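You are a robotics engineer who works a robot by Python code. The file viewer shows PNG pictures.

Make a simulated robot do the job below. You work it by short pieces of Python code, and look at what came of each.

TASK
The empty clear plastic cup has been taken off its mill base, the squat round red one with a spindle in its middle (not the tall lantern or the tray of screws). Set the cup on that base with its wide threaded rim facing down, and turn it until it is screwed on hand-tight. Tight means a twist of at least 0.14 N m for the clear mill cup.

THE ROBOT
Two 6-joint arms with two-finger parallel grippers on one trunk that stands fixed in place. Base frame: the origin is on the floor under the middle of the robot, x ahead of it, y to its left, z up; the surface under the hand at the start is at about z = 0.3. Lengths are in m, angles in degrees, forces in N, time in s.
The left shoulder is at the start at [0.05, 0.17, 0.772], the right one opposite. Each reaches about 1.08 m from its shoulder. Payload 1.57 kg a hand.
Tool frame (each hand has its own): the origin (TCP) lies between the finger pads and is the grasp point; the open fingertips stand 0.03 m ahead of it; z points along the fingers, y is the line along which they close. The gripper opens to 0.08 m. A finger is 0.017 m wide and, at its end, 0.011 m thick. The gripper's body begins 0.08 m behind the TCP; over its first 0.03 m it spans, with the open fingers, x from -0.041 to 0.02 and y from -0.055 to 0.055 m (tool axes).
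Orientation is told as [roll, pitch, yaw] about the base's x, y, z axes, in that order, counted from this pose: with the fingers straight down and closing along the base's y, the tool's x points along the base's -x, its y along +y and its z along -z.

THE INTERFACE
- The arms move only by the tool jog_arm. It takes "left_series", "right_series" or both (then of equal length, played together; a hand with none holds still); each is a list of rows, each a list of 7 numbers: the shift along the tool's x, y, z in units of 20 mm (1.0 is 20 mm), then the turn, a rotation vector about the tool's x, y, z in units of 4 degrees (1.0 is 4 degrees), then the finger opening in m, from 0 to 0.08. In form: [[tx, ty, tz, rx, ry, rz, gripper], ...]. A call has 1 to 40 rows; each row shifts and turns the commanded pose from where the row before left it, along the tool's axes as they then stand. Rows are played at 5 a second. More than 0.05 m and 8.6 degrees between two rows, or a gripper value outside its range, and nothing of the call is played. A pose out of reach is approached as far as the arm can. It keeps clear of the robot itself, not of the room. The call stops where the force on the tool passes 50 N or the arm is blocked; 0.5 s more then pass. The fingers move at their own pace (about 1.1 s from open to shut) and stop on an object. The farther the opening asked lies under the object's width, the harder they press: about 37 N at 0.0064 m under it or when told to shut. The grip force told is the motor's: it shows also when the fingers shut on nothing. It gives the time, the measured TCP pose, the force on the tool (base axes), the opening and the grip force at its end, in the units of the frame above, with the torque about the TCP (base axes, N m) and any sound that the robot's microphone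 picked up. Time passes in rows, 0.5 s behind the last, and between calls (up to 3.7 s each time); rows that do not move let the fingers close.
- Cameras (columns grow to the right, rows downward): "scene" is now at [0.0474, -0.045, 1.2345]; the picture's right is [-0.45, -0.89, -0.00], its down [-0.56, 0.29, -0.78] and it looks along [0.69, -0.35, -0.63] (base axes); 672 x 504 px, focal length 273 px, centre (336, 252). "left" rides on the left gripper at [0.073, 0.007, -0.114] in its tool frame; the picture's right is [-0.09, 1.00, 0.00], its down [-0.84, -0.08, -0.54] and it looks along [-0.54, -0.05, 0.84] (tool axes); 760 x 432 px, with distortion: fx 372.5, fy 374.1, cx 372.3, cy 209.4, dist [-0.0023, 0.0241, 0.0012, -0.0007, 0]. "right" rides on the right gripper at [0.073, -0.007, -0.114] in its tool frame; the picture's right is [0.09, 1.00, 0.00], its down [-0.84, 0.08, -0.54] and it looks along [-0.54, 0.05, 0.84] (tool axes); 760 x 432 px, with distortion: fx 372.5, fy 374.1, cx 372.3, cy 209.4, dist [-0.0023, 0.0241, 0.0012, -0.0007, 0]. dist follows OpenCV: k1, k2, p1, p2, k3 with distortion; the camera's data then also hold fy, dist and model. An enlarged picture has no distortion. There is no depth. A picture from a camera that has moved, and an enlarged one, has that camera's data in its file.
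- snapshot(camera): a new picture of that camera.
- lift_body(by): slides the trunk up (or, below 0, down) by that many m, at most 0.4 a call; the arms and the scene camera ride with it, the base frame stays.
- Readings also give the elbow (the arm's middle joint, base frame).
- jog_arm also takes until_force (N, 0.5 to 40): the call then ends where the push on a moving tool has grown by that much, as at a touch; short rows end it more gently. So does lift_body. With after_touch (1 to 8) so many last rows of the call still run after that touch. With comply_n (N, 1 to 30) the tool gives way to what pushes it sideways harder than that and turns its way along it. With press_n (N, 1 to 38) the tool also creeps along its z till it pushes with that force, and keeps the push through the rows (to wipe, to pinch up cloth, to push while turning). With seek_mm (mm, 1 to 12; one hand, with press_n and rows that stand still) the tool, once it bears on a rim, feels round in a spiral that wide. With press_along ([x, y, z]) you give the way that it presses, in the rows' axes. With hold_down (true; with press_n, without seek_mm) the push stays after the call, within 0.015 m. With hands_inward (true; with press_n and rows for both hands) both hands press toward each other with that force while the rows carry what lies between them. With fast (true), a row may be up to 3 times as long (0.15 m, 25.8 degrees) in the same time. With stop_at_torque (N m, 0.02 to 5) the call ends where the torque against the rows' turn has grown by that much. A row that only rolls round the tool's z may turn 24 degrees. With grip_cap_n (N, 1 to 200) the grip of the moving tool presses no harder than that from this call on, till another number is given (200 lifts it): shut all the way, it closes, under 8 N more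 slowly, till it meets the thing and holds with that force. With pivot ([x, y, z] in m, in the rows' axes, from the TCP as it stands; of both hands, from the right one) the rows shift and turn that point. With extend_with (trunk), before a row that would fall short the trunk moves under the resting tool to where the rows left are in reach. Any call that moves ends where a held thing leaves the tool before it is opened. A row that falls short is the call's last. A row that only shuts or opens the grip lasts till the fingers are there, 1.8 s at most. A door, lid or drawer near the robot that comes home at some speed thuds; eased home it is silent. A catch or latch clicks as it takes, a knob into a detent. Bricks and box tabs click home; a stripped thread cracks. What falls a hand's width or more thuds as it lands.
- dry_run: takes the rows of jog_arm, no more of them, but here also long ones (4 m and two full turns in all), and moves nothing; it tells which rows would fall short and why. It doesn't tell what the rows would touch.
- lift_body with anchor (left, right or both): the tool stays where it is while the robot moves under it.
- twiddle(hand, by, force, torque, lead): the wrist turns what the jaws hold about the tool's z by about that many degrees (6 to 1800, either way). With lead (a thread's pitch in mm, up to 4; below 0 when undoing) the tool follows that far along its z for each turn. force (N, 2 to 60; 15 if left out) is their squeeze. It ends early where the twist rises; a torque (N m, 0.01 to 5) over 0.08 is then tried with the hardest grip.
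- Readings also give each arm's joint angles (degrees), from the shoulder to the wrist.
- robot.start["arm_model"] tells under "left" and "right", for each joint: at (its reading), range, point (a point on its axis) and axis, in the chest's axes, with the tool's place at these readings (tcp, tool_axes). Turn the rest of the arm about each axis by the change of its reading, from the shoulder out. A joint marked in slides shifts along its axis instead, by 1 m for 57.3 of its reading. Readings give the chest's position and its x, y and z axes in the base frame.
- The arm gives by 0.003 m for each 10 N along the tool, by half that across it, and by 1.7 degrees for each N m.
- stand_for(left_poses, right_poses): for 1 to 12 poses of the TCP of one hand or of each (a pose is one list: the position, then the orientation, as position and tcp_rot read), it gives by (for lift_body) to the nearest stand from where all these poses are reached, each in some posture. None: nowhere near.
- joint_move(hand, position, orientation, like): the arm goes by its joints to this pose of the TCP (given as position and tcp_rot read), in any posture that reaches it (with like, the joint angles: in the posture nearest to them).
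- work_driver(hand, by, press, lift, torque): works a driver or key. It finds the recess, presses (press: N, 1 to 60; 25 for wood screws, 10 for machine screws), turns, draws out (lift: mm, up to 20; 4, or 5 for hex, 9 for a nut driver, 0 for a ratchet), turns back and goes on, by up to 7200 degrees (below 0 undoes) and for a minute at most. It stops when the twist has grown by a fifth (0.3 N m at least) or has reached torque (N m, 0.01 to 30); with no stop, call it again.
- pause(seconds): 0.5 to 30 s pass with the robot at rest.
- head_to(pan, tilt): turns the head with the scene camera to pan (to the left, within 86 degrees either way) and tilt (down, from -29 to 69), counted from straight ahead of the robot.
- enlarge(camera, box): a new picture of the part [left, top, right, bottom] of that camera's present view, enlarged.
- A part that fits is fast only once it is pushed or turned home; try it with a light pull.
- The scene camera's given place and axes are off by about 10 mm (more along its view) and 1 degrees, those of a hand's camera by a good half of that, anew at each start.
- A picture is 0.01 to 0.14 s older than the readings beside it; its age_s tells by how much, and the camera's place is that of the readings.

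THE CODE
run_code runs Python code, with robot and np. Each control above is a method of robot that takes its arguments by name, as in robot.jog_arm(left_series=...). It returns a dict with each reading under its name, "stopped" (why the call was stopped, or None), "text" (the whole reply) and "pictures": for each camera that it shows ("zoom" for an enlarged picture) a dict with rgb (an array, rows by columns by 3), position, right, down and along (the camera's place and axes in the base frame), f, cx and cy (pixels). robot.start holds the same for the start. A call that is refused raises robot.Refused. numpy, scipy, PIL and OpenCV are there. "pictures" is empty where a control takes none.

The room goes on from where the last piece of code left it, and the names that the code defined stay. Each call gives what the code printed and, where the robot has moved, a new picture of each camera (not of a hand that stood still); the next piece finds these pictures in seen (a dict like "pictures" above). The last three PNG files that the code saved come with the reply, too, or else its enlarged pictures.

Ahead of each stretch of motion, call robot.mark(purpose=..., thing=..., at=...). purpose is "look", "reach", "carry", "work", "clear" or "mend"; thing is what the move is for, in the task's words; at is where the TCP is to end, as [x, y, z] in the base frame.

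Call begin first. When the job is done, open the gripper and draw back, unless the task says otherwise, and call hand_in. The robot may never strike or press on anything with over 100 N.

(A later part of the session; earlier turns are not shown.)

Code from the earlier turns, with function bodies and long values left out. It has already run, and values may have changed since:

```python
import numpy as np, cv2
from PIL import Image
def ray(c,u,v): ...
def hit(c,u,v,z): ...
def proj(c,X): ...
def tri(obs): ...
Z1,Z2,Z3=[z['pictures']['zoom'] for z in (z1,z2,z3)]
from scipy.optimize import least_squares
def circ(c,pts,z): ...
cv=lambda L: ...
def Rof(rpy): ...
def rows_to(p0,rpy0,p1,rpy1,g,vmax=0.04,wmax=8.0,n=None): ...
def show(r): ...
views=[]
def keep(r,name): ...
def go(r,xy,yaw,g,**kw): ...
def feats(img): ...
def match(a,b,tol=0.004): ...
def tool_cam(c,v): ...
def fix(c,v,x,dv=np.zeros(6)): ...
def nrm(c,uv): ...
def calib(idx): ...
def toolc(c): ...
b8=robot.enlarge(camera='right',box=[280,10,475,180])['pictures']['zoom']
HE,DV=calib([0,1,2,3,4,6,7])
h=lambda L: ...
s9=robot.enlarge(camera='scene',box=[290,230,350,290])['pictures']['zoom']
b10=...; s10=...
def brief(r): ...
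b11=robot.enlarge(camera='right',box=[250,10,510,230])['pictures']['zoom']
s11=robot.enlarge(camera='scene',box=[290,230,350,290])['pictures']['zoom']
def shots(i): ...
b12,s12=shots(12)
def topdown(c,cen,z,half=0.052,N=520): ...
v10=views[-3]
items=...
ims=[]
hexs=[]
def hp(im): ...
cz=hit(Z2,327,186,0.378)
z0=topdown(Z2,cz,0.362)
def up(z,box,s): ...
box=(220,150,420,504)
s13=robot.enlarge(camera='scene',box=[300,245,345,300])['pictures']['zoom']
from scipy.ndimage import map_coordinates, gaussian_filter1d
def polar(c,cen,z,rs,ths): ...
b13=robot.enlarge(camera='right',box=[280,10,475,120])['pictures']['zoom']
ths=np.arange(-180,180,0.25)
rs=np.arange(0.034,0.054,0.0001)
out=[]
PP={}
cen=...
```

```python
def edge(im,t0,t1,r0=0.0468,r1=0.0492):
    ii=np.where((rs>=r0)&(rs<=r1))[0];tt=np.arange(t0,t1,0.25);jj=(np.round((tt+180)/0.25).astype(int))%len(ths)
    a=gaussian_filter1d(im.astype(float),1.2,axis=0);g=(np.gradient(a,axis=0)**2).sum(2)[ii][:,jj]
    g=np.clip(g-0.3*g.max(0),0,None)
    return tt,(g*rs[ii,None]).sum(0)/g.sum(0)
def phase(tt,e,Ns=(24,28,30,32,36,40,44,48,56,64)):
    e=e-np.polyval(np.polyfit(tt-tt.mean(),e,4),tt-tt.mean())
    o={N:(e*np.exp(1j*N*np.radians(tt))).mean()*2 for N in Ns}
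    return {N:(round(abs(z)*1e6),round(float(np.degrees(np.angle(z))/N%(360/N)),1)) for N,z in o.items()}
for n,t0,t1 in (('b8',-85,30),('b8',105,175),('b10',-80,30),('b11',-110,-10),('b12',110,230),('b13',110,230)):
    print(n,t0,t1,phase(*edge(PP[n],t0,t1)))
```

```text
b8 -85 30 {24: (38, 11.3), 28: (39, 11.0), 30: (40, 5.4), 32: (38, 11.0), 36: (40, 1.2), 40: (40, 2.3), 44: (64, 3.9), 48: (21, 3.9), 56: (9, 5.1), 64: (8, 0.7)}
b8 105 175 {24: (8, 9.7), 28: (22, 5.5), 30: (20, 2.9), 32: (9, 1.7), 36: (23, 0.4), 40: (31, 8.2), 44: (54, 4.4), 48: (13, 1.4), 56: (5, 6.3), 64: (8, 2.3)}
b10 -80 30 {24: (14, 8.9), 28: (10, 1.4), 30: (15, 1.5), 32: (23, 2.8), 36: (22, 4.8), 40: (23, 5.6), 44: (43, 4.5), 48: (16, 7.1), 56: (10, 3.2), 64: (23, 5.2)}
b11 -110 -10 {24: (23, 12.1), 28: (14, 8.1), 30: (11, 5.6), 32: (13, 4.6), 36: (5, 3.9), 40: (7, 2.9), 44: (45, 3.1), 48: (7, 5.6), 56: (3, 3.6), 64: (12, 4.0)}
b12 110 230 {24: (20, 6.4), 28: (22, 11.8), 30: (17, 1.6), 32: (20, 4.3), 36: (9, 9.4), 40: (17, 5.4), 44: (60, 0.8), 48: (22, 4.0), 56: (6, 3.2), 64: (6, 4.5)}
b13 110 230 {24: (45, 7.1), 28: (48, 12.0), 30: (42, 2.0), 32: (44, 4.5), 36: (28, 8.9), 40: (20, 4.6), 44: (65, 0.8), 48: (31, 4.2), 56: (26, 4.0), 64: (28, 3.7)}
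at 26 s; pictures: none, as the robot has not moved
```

```python
b14=robot.enlarge(camera='right',box=[330,105,425,160])['pictures']['zoom']
def hexfit(c,cen,a0):
    im=topdown(c,cen,0.378,0.009,520).astype(float)
    im=cv2.GaussianBlur(im,(0,0),3)
    gx=cv2.Sobel(im,cv2.CV_64F,1,0).sum(2);gy=cv2.Sobel(im,cv2.CV_64F,0,1).sum(2)
    yy,xx=np.mgrid[:520,:520]-259.5;res=[]
    for k in range(6):
        a=np.radians(a0+30+60*k);n=np.array([np.sin(a),-np.cos(a)]);t=np.array([np.cos(a),np.sin(a)])
        ss=np.arange(-50,51,2.);dd=np.arange(105,165,0.5)
        X=259.5+ss[:,None]*t[0]+dd[None]*n[0];Y=259.5+ss[:,None]*t[1]+dd[None]*n[1]
        Pf=map_coordinates(im.sum(2),[Y,X],order=1);G=np.gradient(Pf,axis=1)
        best=[]
        for sl in np.arange(-8,8,0.1):
            sh=np.array([np.interp(dd+s*np.tan(np.radians(sl)),dd,g,left=0,right=0) for s,g in zip(ss,G)])
            best.append(((sh.mean(0)**2).sum(),sl))
        res.append(a0-max(best)[1])
    return np.round(res,1),round(float(np.mean(res)),2)
def fitcen(c,cen,t0,t1):
    for it in range(2):
        tt,e=edge(polar(c,cen,0.366,rs,ths),t0,t1)
        A=np.stack([np.cos(np.radians(tt)),np.sin(np.radians(tt)),np.ones(len(tt))],1);x=np.linalg.lstsq(A,e,rcond=None)[0]
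        cen=cen+np.array([x[0],x[1],0])
    return cen,x[2]
D={n:(c,hit(c,*uv,0.378)) for n,c,uv in items};D['b13']=(fix(b13,views[-1],HE),D['b12'][1]);D['b14']=(fix(b14,views[-1],HE),D['b12'][1])
for n,a0 in (('b10',-14),('b11',-13),('b12',4),('b14',4)): print(n,hexfit(*D[n],a0))
for n,yaw in (('b8',147.9),('b10',148.4),('b11',112.6),('b12',-19.7),('b13',-19.7)):
    m=round(yaw-180-5) if yaw>0 else round(yaw+180-5)
    c,cen=D[n];cen2,rr=fitcen(c,cen,m-55,m+55)
    tt,e=edge(polar(c,cen2,0.366,rs,ths),m-55,m+55)
    print(n,cen2-cen,rr,phase(tt,e,(44,)),phase(*edge(PP[n],m-55,m+55),(44,)))
```

```text
b10 (array([-14. , -14.7, -14.9, -14.9, -14.9, -14. ]), -14.57)
b11 (array([-14.1, -14.1, -13. , -14.6, -14.1, -14.2]), -14.02)
b12 (array([2.5, 3.4, 4. , 2.8, 4.5, 0.5]), 2.95)
b14 (array([4. , 3.3, 4. , 2.4, 4. , 4.6]), 3.72)
b8 [ 0.0001 -0.0001  0.    ] 0.0479874282512901 {44: (92, 3.7)} {44: (61, 3.5)}
b10 [0.     0.0001 0.    ] 0.04801517320299923 {44: (59, 4.1)} {44: (66, 4.2)}
b11 [ 0.0001 -0.0001  0.    ] 0.04760516670197357 {44: (38, 3.3)} {44: (37, 3.3)}
b12 [-0.0001  0.0002  0.    ] 0.047899005599925486 {44: (53, 1.3)} {44: (53, 1.2)}
b13 [0.     0.0001 0.    ] 0.04799315699812479 {44: (50, 1.4)} {44: (54, 1.2)}
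at 26 s; pictures: 159_zoom.png
```

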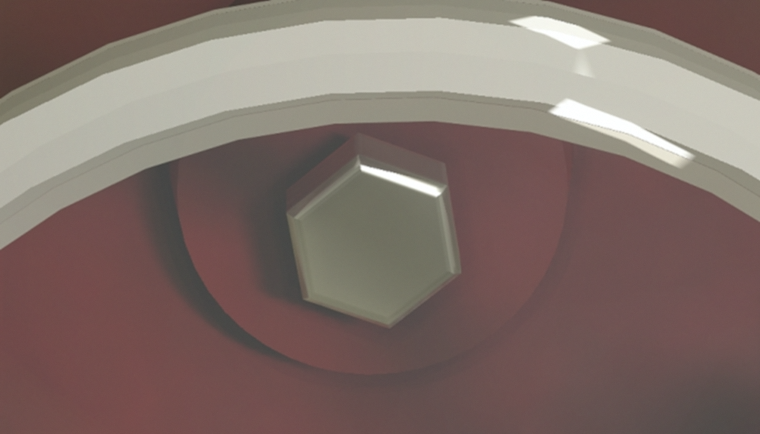

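```python
PIV=[0.0022,-0.0003,0.0]
r=robot.lift_body(by=-0.0035); brief(r)
b15,s15=shots(15); keep(r,'press2')
rows=[[0,0,0,0,0,w,0.0] for w in [1.0]+[1.75]*10+[1.0]]+[[0,0,0,0,0,0,0.0]]*2
print(robot.dry_run(right_series=rows)['text'])
r=robot.jog_arm(right_series=rows,stop_at_torque=0.15,pivot=PIV); brief(r); print(r['text'].split('right_elbow')[1]); keep(r,'turn3')
b16,s16=shots(16)
Image.fromarray(np.hstack([up(s,box,3) for s in (s12,s15,s16)])).save('cmp.png')
Image.fromarray(b16['rgb']).save('b16.png')
```

```text
t 27.0 p [0.796, -0.3547, 0.4407] rot [0.2, -0.1, -19.6] F [2.7, -0.7, 37.5] None T [0.01, 0.05, 0.0] open 0.0735 28.6 j7 5.6 chest 0.6579 | None | []
every row is in reach
t 28.4 p [0.7955, -0.3549, 0.4398] rot [0.0, -0.1, -37.1] F [-0.7, 0.6, 33.0] None T [0.08, 0.05, -0.2] open 0.0735 29.4 j7 23.2 chest 0.6579 | stopped in row 4 (right hand): the torque grew by the amount asked; the commanded pose is now the measured one | []
: [0.6997, -0.3329, 0.6605]
right joints allow a turn about the tool's z of: [150.0, -190.0]
trunk travel left (down, up): [-0.164, 0.806]
chest position: [0.0001, 0.001, 0.6579]
chest axes: [[1.0, 0.0, 0.0016], [0.0, 1.0, -0.0009], [-0.0016, 0.0009, 1.0]]
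head pan, tilt: [-27.0, 38.8]
stopped in row 4 (right hand): the torque grew by the amount asked; the commanded pose is now the measured one
at 28 s; pictures: scene, right, cmp.png, b16.png
```

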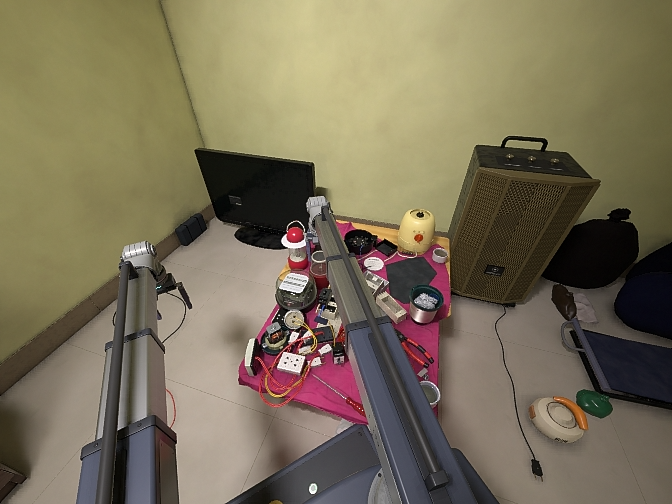

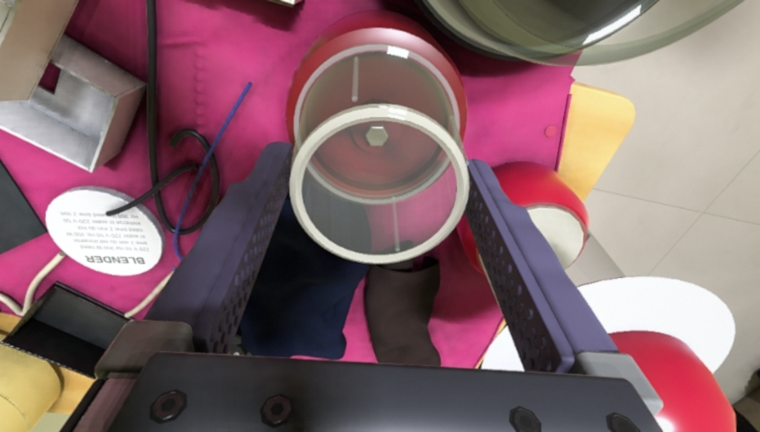

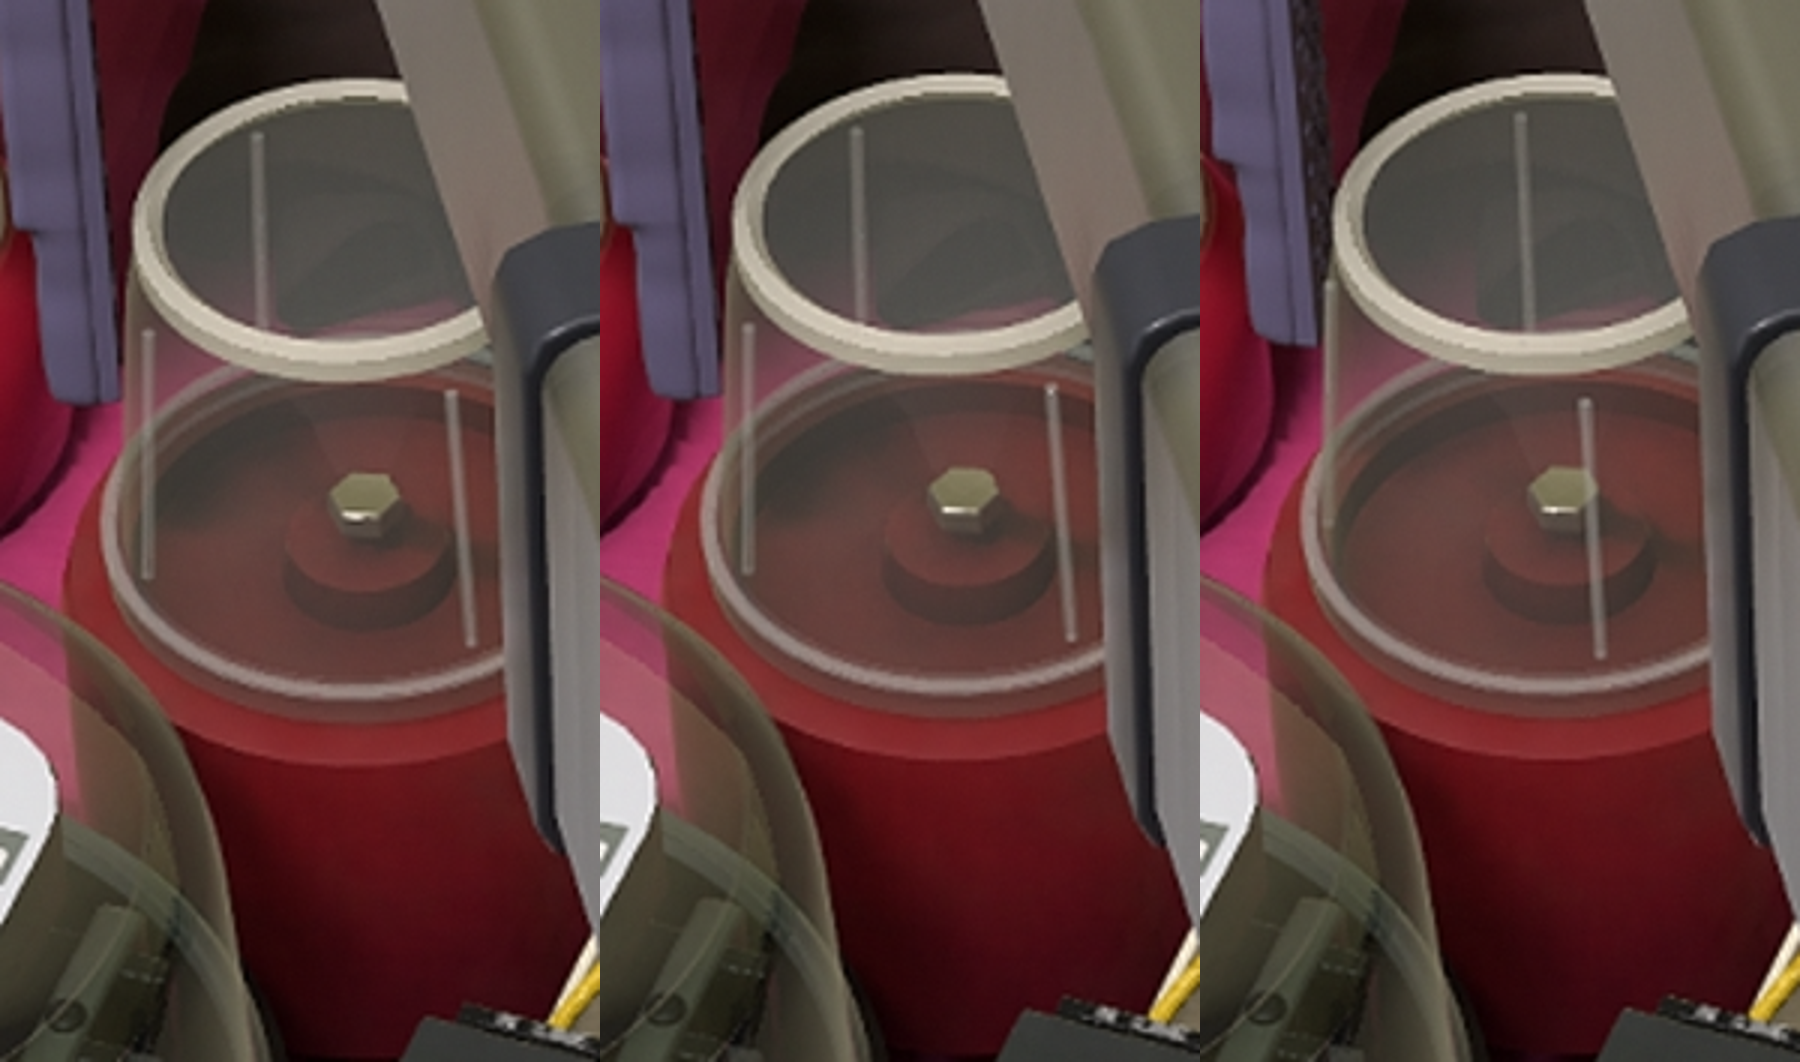

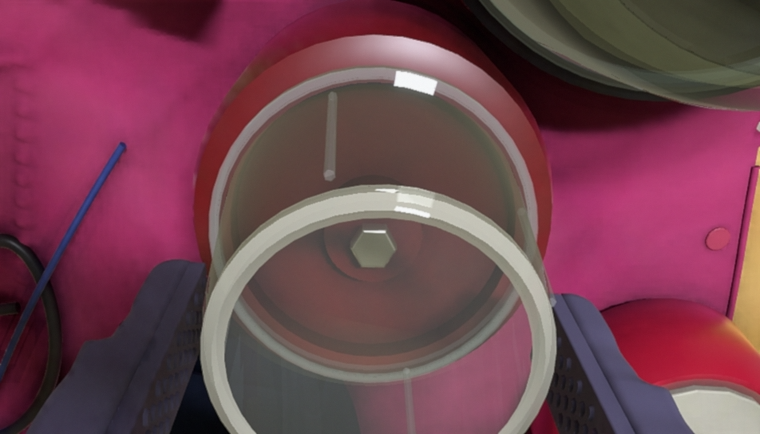

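```python
r=robot.lift_body(by=0.001); brief(r)
rows=[[0,0,0,0,0,w,0.0] for w in (0.75,0.75,0,0,0)]
r=robot.jog_arm(right_series=rows,pivot=PIV,stop_at_torque=0.45); brief(r); keep(r,'turn4')
b17,s17=shots(17)
def hexang(b,v,a0):
    c=fix(b,v,HE);return hexfit(c,hit(c,373,248,0.378),a0)
print(hexang(b15,views[-3],4),hexang(b16,views[-2],4),hexang(b17,views[-1],4))
```

```text
t 29.1 p [0.7955, -0.3549, 0.4399] rot [0.0, 0.0, -37.1] F [-0.2, 0.6, 23.0] None T [0.03, 0.04, -0.21] open 0.0735 29.0 j7 23.1 chest 0.6598 | None | []
t 31.0 p [0.7954, -0.3552, 0.4398] rot [0.0, 0.2, -42.5] F [-2.4, 0.9, 21.6] [-1.62, -0.08, 21.13] T [0.07, 0.06, 0.21] open 0.0735 28.8 j7 28.4 chest 0.6599 | None | []
(array([3.4, 3. , 4. , 2.4, 4. , 3. ]), 3.3) (array([2.3, 0.9, 4. , 3.1, 3.4, 0. ]), 2.28) (array([5.1, 4. , 4. , 3.4, 3.4, 2.3]), 3.7)
at 31 s; pictures: scene, right, 173_zoom.png, 174_zoom.png
```

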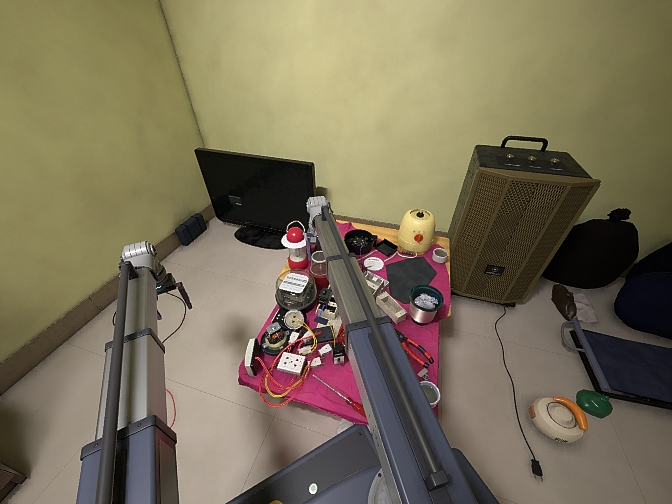

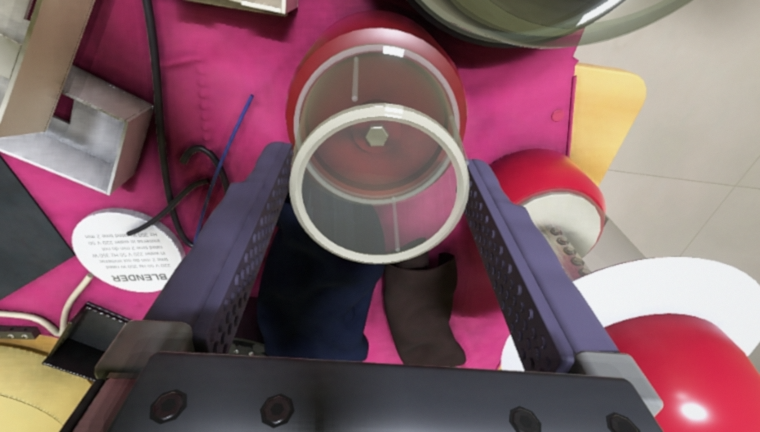

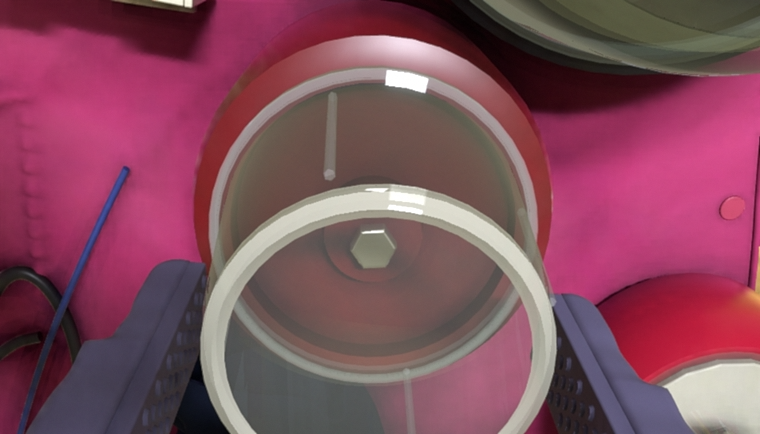

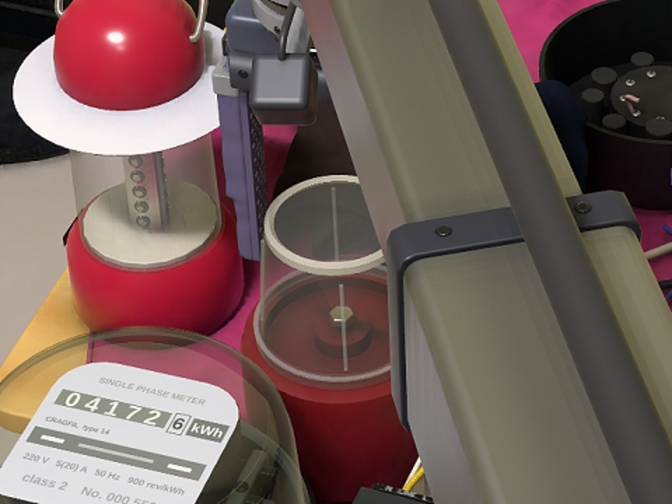

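```python
rows=[[0,0,0,0,0,w,0.0] for w in [1.0]+[1.75]*6+[1.0]+[0,0]]
r=robot.jog_arm(right_series=rows,pivot=PIV,stop_at_torque=0.12); brief(r); keep(r,'turn5')
b18,s18=shots(18)
print(hexang(b18,views[-1],4))
```

```text
t 34.3 p [0.7949, -0.3572, 0.4392] rot [0.0, 0.3, -91.9] F [0.5, -0.8, 19.2] [-0.42, -0.41, 20.05] T [0.02, 0.02, 0.05] open 0.0736 29.1 j7 77.7 chest 0.6599 | stopped in row 10 (right hand): the torque grew by the amount asked; the commanded pose is now the measured one | []
(array([-3.9,  2.7, -3.1,  5.1, -3.9, -3.9]), -1.17)
at 34 s; pictures: scene, right, 178_zoom.png, 179_zoom.png
```

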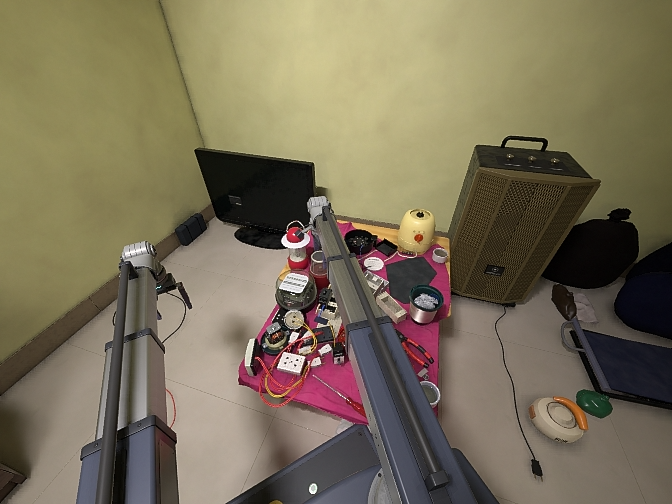

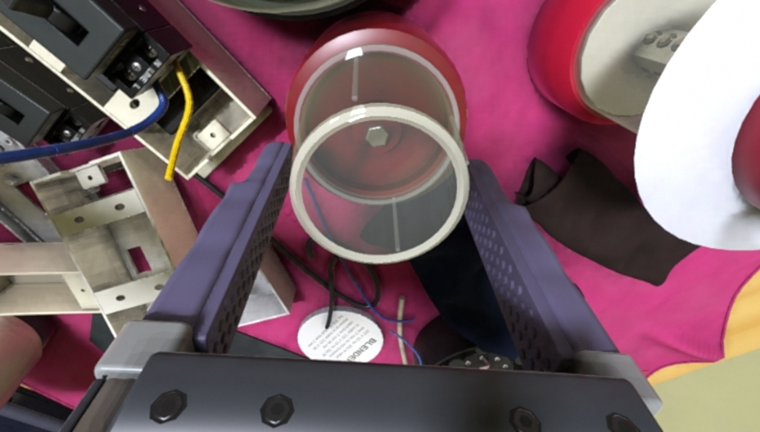

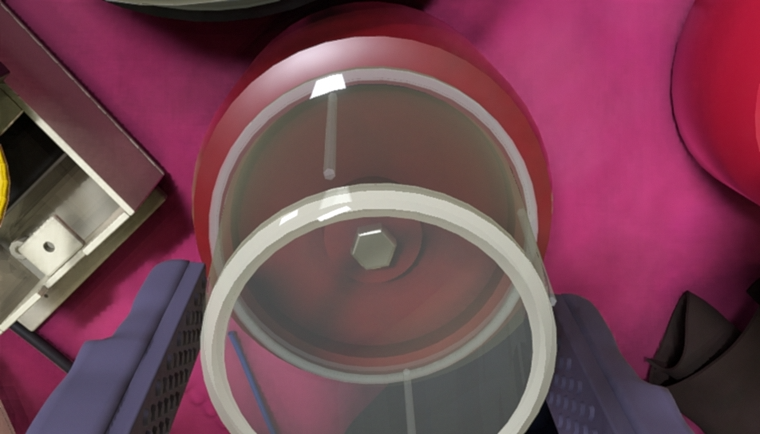

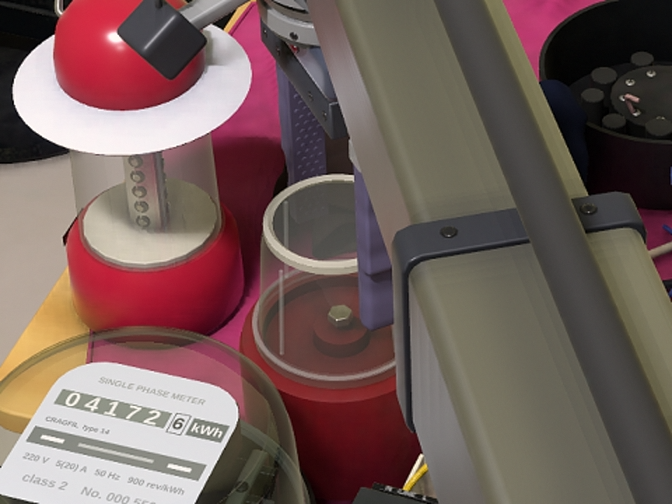

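```python
print(hexang(b18,views[-1],44-60))
s19=robot.enlarge(camera='scene',box=[303,262,337,288])['pictures']['zoom']
Image.fromarray(s19['rgb']).resize((1344,1008),Image.BICUBIC).save('s19.png')
b19=robot.enlarge(camera='right',box=[275,15,475,215])['pictures']['zoom']
b20=robot.enlarge(camera='right',box=[320,15,440,85])['pictures']['zoom']
b21=robot.enlarge(camera='right',box=[315,155,435,225])['pictures']['zoom']
Image.fromarray(np.vstack([b20['rgb'],b21['rgb']])).resize((1520,1736),Image.BICUBIC).save('b20.png')
print(s19['f'],b20['f'],b20['rgb'].shape)
```

```text
(array([-16. , -16. , -13.4, -15.4, -16. , -16. ]), -15.47)
4374.8 2319.5 (434, 760, 3)
at 34 s; pictures: s19.png, b20.png
```

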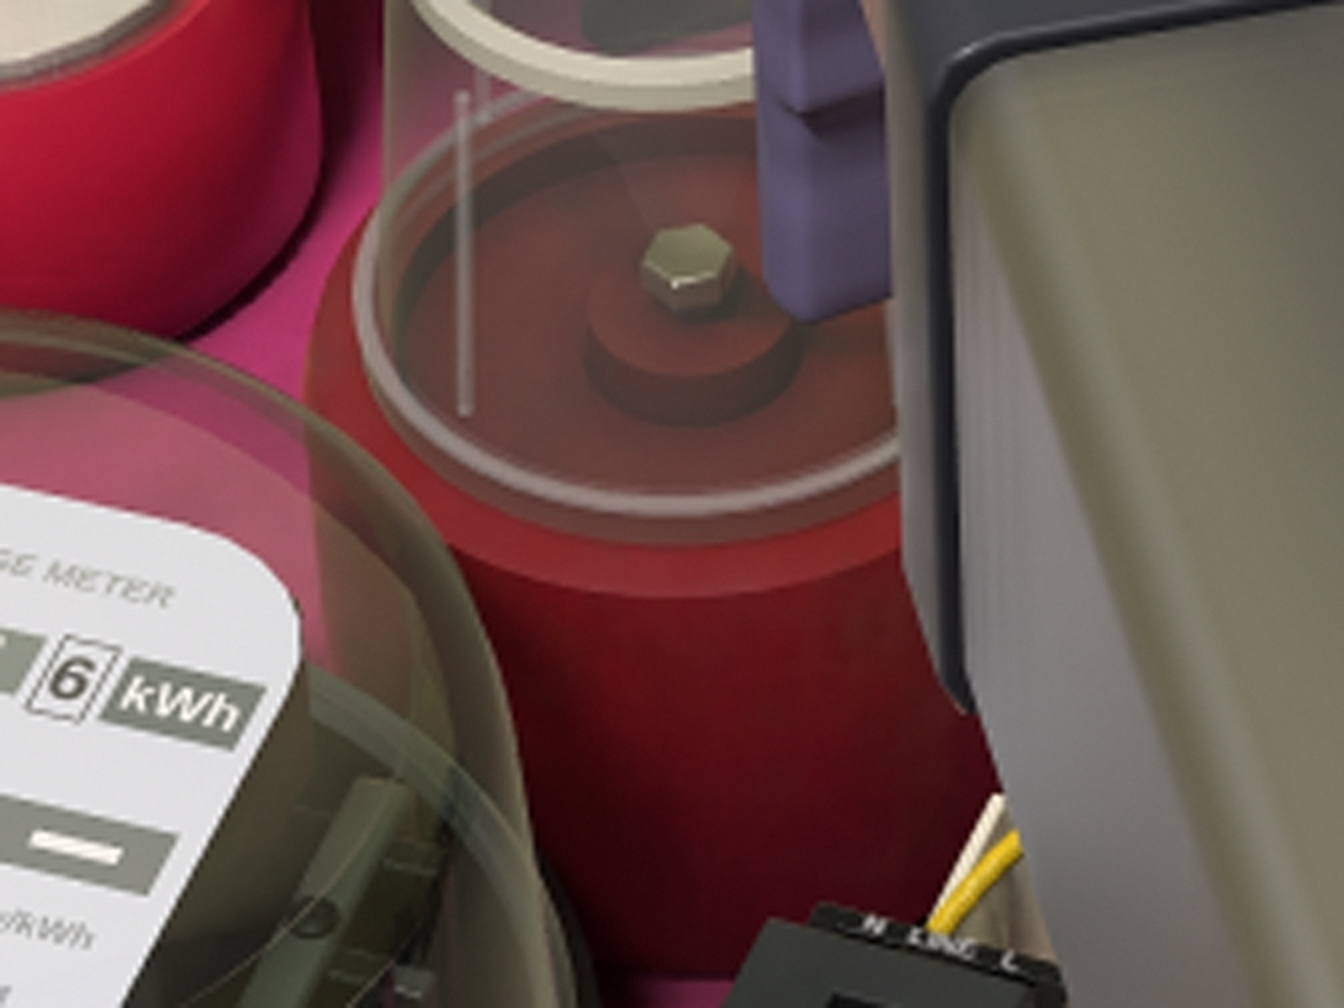

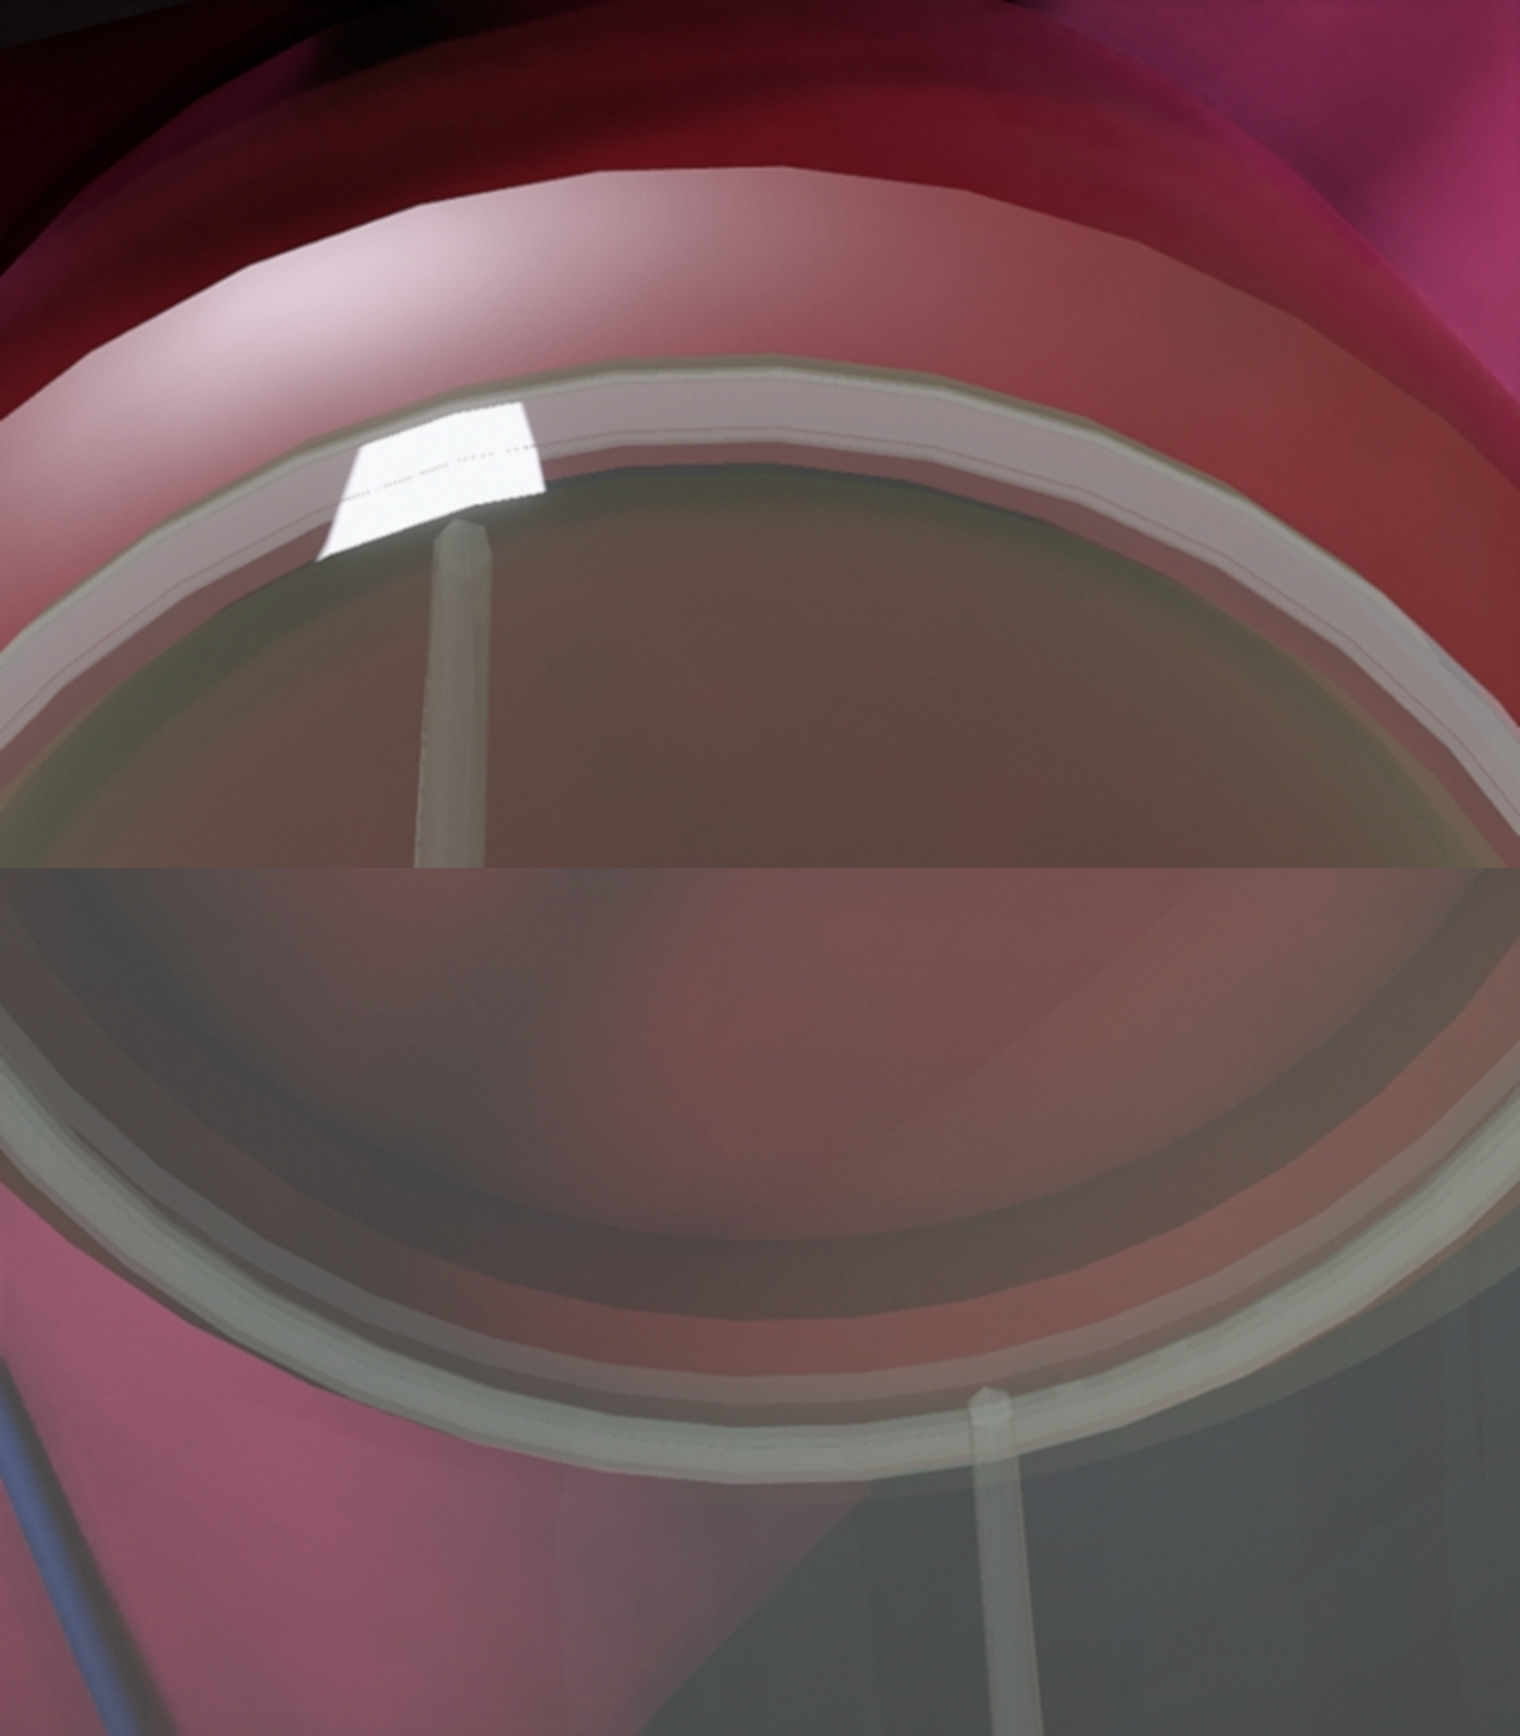

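```python
tn,tf=toolc(b20),toolc(b21)
def circ2(near,far,z):
    X=np.array([hit(tn,u/2,v/2,z) for u,v in near]+[hit(tf,u/2,(v-868)/2,z) for u,v in far])[:,:2]
    s=least_squares(lambda p:np.linalg.norm(X-p[:2],axis=1)-p[2],[0,0,0.04]);return (s.x*1000).round(2),round(np.abs(s.fun).max()*1000,2)
bo=[(92,352),(248,266),(420,205),(598,172),(783,166),(964,190),(1138,241),(1296,318)]
bi_n=[(740,463),(900,478)];bi_f=[(475,1282),(610,1309),(740,1320),(870,1316),(1070,1272),(1200,1218),(1345,1125)]
co_n=[(300,443),(455,387),(612,361),(778,355),(938,377),(1090,421)]
ci_n=[(620,433),(778,428),(930,449)];ci_f=[(490,1337),(615,1364),(740,1376),(860,1373),(1090,1322)]
for z in (0.069,0.071,0.073,0.075):
    print(z,'base out',circ2(bo,[],z),'base in',circ2(bi_n,bi_f,z))
    print('   cup bottom out',circ2(co_n,[],z),'in',circ2(ci_n,ci_f,z),'out w far',circ2(co_n,[(740,1405),(860,1402)],z))
# scene camera: base top edge and cup bottom edge
h2=lambda L:[(u/2,v/2) for u,v in L]
sbt=h2([(305,380),(322,290),(470,552),(560,584),(680,598),(800,587),(895,555)])
scb=h2([(362,360),(400,430),(470,492),(560,530),(680,546),(800,533),(895,497)])
sct=h2([(352,290),(375,215),(365,350),(420,430),(520,492),(680,517),(800,503),(895,462)])
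for z in (0.364,0.366,0.368,0.37,0.374): print(z,circ(s19,sbt,z),circ(s19,scb,z),circ(s19,sct,z)[0])
```

```text
0.069 base out (array([ 3.55, -0.23, 46.25]), np.float64(0.02)) base in (array([ 2.36, -0.27, 37.39]), np.float64(0.25))
   cup bottom out (array([ 1.58, -0.07, 41.89]), np.float64(0.05)) in (array([ 1.54, -0.09, 39.41]), np.float64(0.04)) out w far (array([ 2.01, -0.11, 41.47]), np.float64(0.05))
0.071 base out (array([ 2.81, -0.13, 46.75]), np.float64(0.02)) base in (array([ 1.6 , -0.16, 37.8 ]), np.float64(0.26))
   cup bottom out (array([ 0.82,  0.05, 42.34]), np.float64(0.05)) in (array([ 0.78,  0.02, 39.84]), np.float64(0.04)) out w far (array([ 1.25,  0.  , 41.92]), np.float64(0.05))
0.073 base out (array([ 2.07, -0.02, 47.25]), np.float64(0.02)) base in (array([ 0.85, -0.05, 38.2 ]), np.float64(0.26))
   cup bottom out (array([ 0.06,  0.16, 42.79]), np.float64(0.05)) in (array([ 0.02,  0.13, 40.27]), np.float64(0.04)) out w far (array([ 0.49,  0.11, 42.36]), np.float64(0.05))
0.075 base out (array([ 1.33,  0.09, 47.75]), np.float64(0.02)) base in (array([ 0.09,  0.06, 38.61]), np.float64(0.26))
   cup bottom out (array([-0.71,  0.27, 43.24]), np.float64(0.05)) in (array([-0.75,  0.24, 40.69]), np.float64(0.04)) out w far (array([-0.26,  0.22, 42.81]), np.float64(0.06))
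0.364 (array([ 0.8146, -0.3663,  0.0498]), np.float64(0.0008494897341864288)) (array([ 0.8172, -0.3677,  0.0435]), np.float64(0.0002958028167388965)) [ 0.8226 -0.3691  0.0436]
0.366 (array([ 0.8125, -0.3654,  0.0497]), np.float64(0.0008472498140889642)) (array([ 0.8152, -0.3669,  0.0434]), np.float64(0.00029502284884563856)) [ 0.8205 -0.3682  0.0435]
0.368 (array([ 0.8105, -0.3646,  0.0495]), np.float64(0.0008450098938344239)) (array([ 0.8132, -0.366 ,  0.0433]), np.float64(0.0002942428809627959)) [ 0.8185 -0.3674  0.0434]
0.37 (array([ 0.8085, -0.3637,  0.0494]), np.float64(0.0008427699737066502)) (array([ 0.8111, -0.3652,  0.0432]), np.float64(0.00029346291309239464)) [ 0.8164 -0.3665  0.0433]
0.374 (array([ 0.8044, -0.362 ,  0.0491]), np.float64(0.0008382901333496909)) (array([ 0.8071, -0.3635,  0.0429]), np.float64(0.0002919029773704798)) [ 0.8123 -0.3648  0.043 ]
at 34 s; pictures: none, as the robot has not moved
```

```python
r=robot.lift_body(by=0.001); brief(r)
rows=[[0,0,0,0,0,w,0.0] for w in (0.75,0.75,0.75,0.75)]
r=robot.jog_arm(right_series=rows,pivot=PIV); brief(r); keep(r,'turn6')
b22,s22=shots(22)
def hexscan(b,v):
    c=fix(b,v,HE);im=cv2.GaussianBlur(topdown(c,hit(c,373,248,0.378),0.378,0.009,520).astype(float).sum(2),(0,0),3)
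    gy,gx=np.gradient(im);yy,xx=np.mgrid[:520,:520]-259.5;rr=np.hypot(xx,yy);m=(rr>105)&(rr<175)
    a=np.arctan2(gx,-gy);z=((gx**2+gy**2)**0.75*np.exp(6j*a))[m].sum()
    return round(float((np.degrees(np.angle(z))/6-30)%60),1)
vn={v['name']:v for v in views}
print([hexscan(b,v) for b,v in ((b10,v10),(b11,vn['turn1']),(b12,vn['turn2']),(b16,vn['turn3']),(b17,vn['turn4']),(b18,vn['turn5']),(b22,vn['turn6']))])
```

```text
t 34.8 p [0.7949, -0.3572, 0.4392] rot [0.0, 0.3, -92.0] F [0.1, -0.2, 11.1] None T [0.02, -0.01, 0.04] open 0.0736 29.2 j7 77.7 chest 0.6599 | None | []
t 36.0 p [0.7951, -0.3572, 0.4392] rot [0.0, 0.3, -103.6] F [0.2, 0.6, 9.0] None T [0.07, -0.09, 0.17] open 0.0736 29.1 j7 89.4 chest 0.66 | None | []
[44.9, 46.2, 3.5, 3.0, 3.4, 44.3, 56.0]
at 36 s; pictures: scene, right, 188_zoom.png, 189_zoom.png
```

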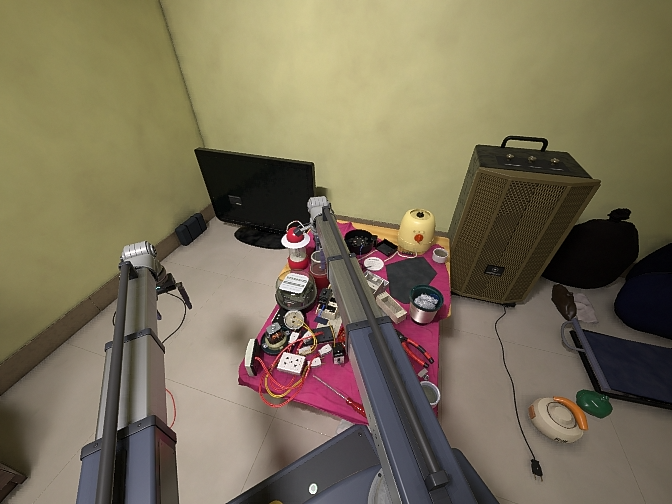

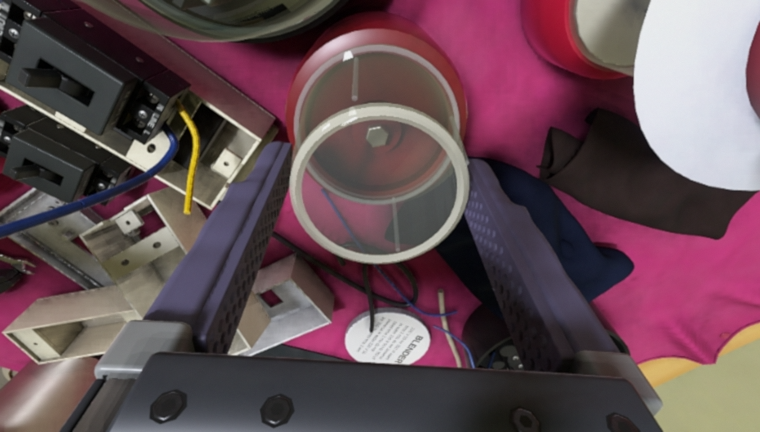

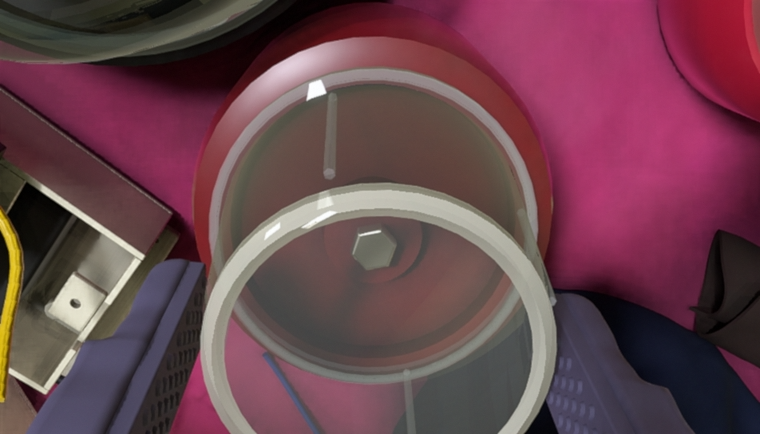

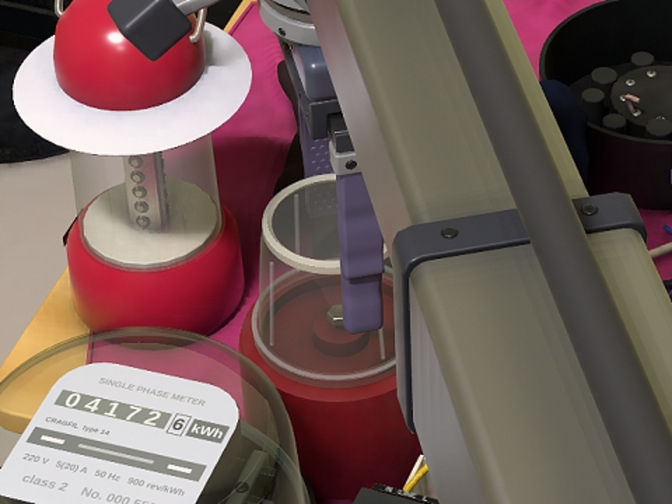

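```python
c=fix(b20,vn['turn5'],HE);cen=hit(fix(b18,vn['turn5'],HE),373,248,0.378)
ang=[np.degrees(np.arctan2(*(hit(c,u/2,v/2,0.366)-cen)[1::-1]))%(360/44) for u,v in bo]
print('facet phase at turn5',np.round(ang,1),'expected for 59.4:',(4.0-59.4)%(360/44),'for 119.4:',(4.0-119.4)%(360/44))
robot.mark(purpose='mend',thing='red mill base, turned back to how it stood',at=[0.799,-0.3568,0.4392])
r=robot.lift_body(by=0.001); brief(r)
assert r['right_wrist_force'][2]<3
r=go(r,[0.799,-0.3568],-32.5,0.0); brief(r); keep(r,'back')
b23,s23=shots(23)
print(hexscan(b23,views[-1]))
```

```text
facet phase at turn5 [1.  1.  0.9 1.  0.8 0.8 0.8 0.9] expected for 59.4: 1.872727272727273 for 119.4: 7.327272727272719
t 36.5 p [0.7949, -0.3568, 0.4397] rot [-0.1, 0.3, -104.1] F [1.0, -0.6, -2.6] None T [0.03, -0.01, -0.01] open 0.0736 28.6 j7 89.8 chest 0.6618 | None | []
t 39.6 p [0.7971, -0.3571, 0.4391] rot [-0.1, 0.3, -32.4] F [0.7, 0.5, -2.2] None T [-0.03, -0.01, 0.03] open 0.0736 28.7 j7 18.3 chest 0.6619 | None | []
44.9
at 40 s; pictures: scene, right, 195_zoom.png, 196_zoom.png
```

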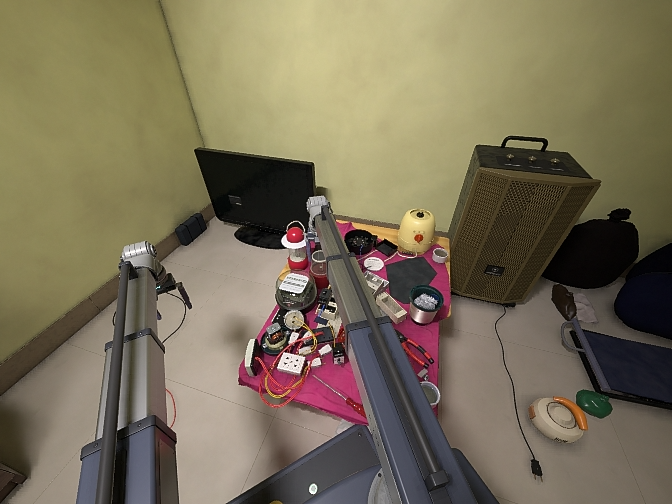

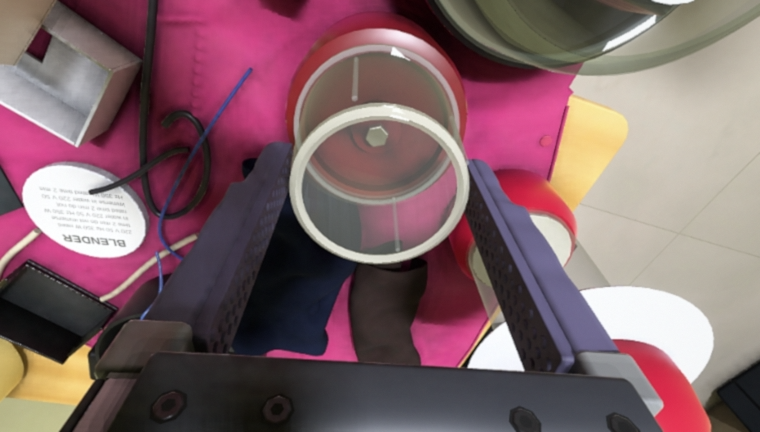

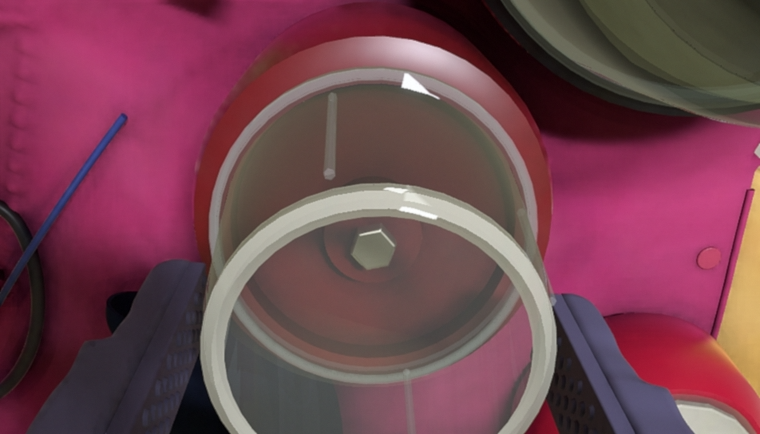

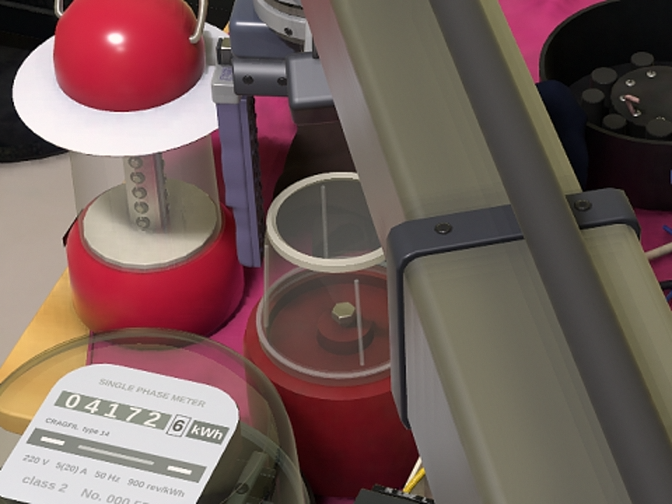

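```python
b24=robot.enlarge(camera='right',box=[280,10,475,120])['pictures']['zoom']
for b in (b23,b24):
    cen=hit(fix(b23,views[-1],HE),373,248,0.378);c=fix(b,views[-1],HE);m=round(-32.4+180-5)
    cen2,rr=fitcen(c,cen,m-55,m+55)
    print(cen2,rr,phase(*edge(polar(c,cen2,0.366,rs,ths),m-55,m+55),(44,)),'start: 3.7..4.1; 60 deg off would be ~1.2')
def hexrel(b):
    c=toolc(b);im=cv2.GaussianBlur(topdown(c,hit(c,373,248,0.061),0.061,0.009,520).astype(float).sum(2),(0,0),3)
    gy,gx=np.gradient(im);yy,xx=np.mgrid[:520,:520]-259.5;rr=np.hypot(xx,yy);m=(rr>105)&(rr<175)
    return round(float(np.degrees(np.angle(((gx**2+gy**2)**0.75*np.exp(6j*np.arctan2(gx,-gy)))[m].sum()))/6%60),1)
print('hex in hand frame',[hexrel(b) for b in (b17,b18,b22,b23)])
```

```text
[ 0.7954 -0.3562  0.378 ] 0.04777459800354927 {44: (25, 0.3)} start: 3.7..4.1; 60 deg off would be ~1.2
[ 0.7954 -0.3561  0.378 ] 0.047636901119709266 {44: (26, 3.6)} start: 3.7..4.1; 60 deg off would be ~1.2
hex in hand frame [9.1, 17.6, 17.6, 17.5]
at 40 s; pictures: 198_zoom.png
```

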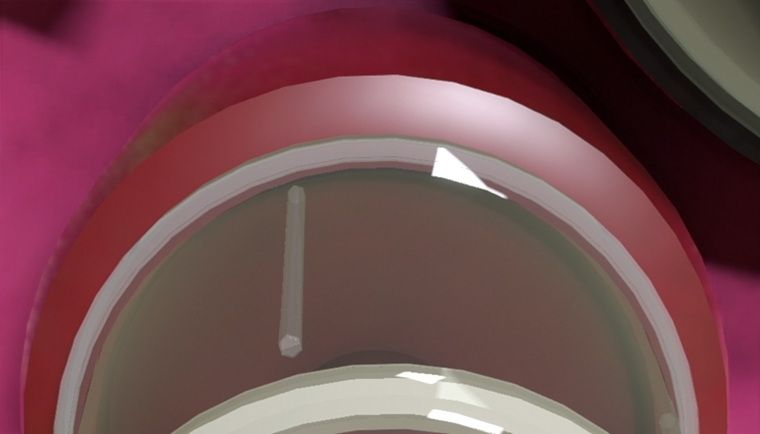

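```python
robot.mark(purpose='clear',thing='clear plastic cup, screwed on its base',at=[0.797,-0.357,0.55])
r=robot.jog_arm(right_series=[[0,0,0,0,0,0,0.08]]); brief(r)
assert r['right_opening']>0.078
r=robot.lift_body(by=0.11); brief(r); keep(r,'end')
e1=robot.enlarge(camera='right',box=[270,0,480,150])['pictures']['zoom']
e2=robot.enlarge(camera='scene',box=[295,255,351,311])['pictures']['zoom']
e3=robot.enlarge(camera='scene',box=[240,220,450,430])['pictures']['zoom']
```

```text
t 40.4 p [0.7975, -0.3571, 0.4393] rot [-0.2, 0.3, -32.4] F [0.1, 0.0, 0.0] [-0.2, 0.12, -1.31] T [-0.01, -0.01, 0.01] open 0.08 0.1 j7 18.3 chest 0.6619 | None | []
t 42.2 p [0.7989, -0.3564, 0.5512] rot [-0.2, 0.3, -32.4] F [-0.1, -1.0, -1.0] None T [0.0, 0.0, -0.01] open 0.08 0.0 j7 18.4 chest 0.7705 | None | []
at 42 s; pictures: scene, right, left, 202_zoom.png, 203_zoom.png, 204_zoom.png
```

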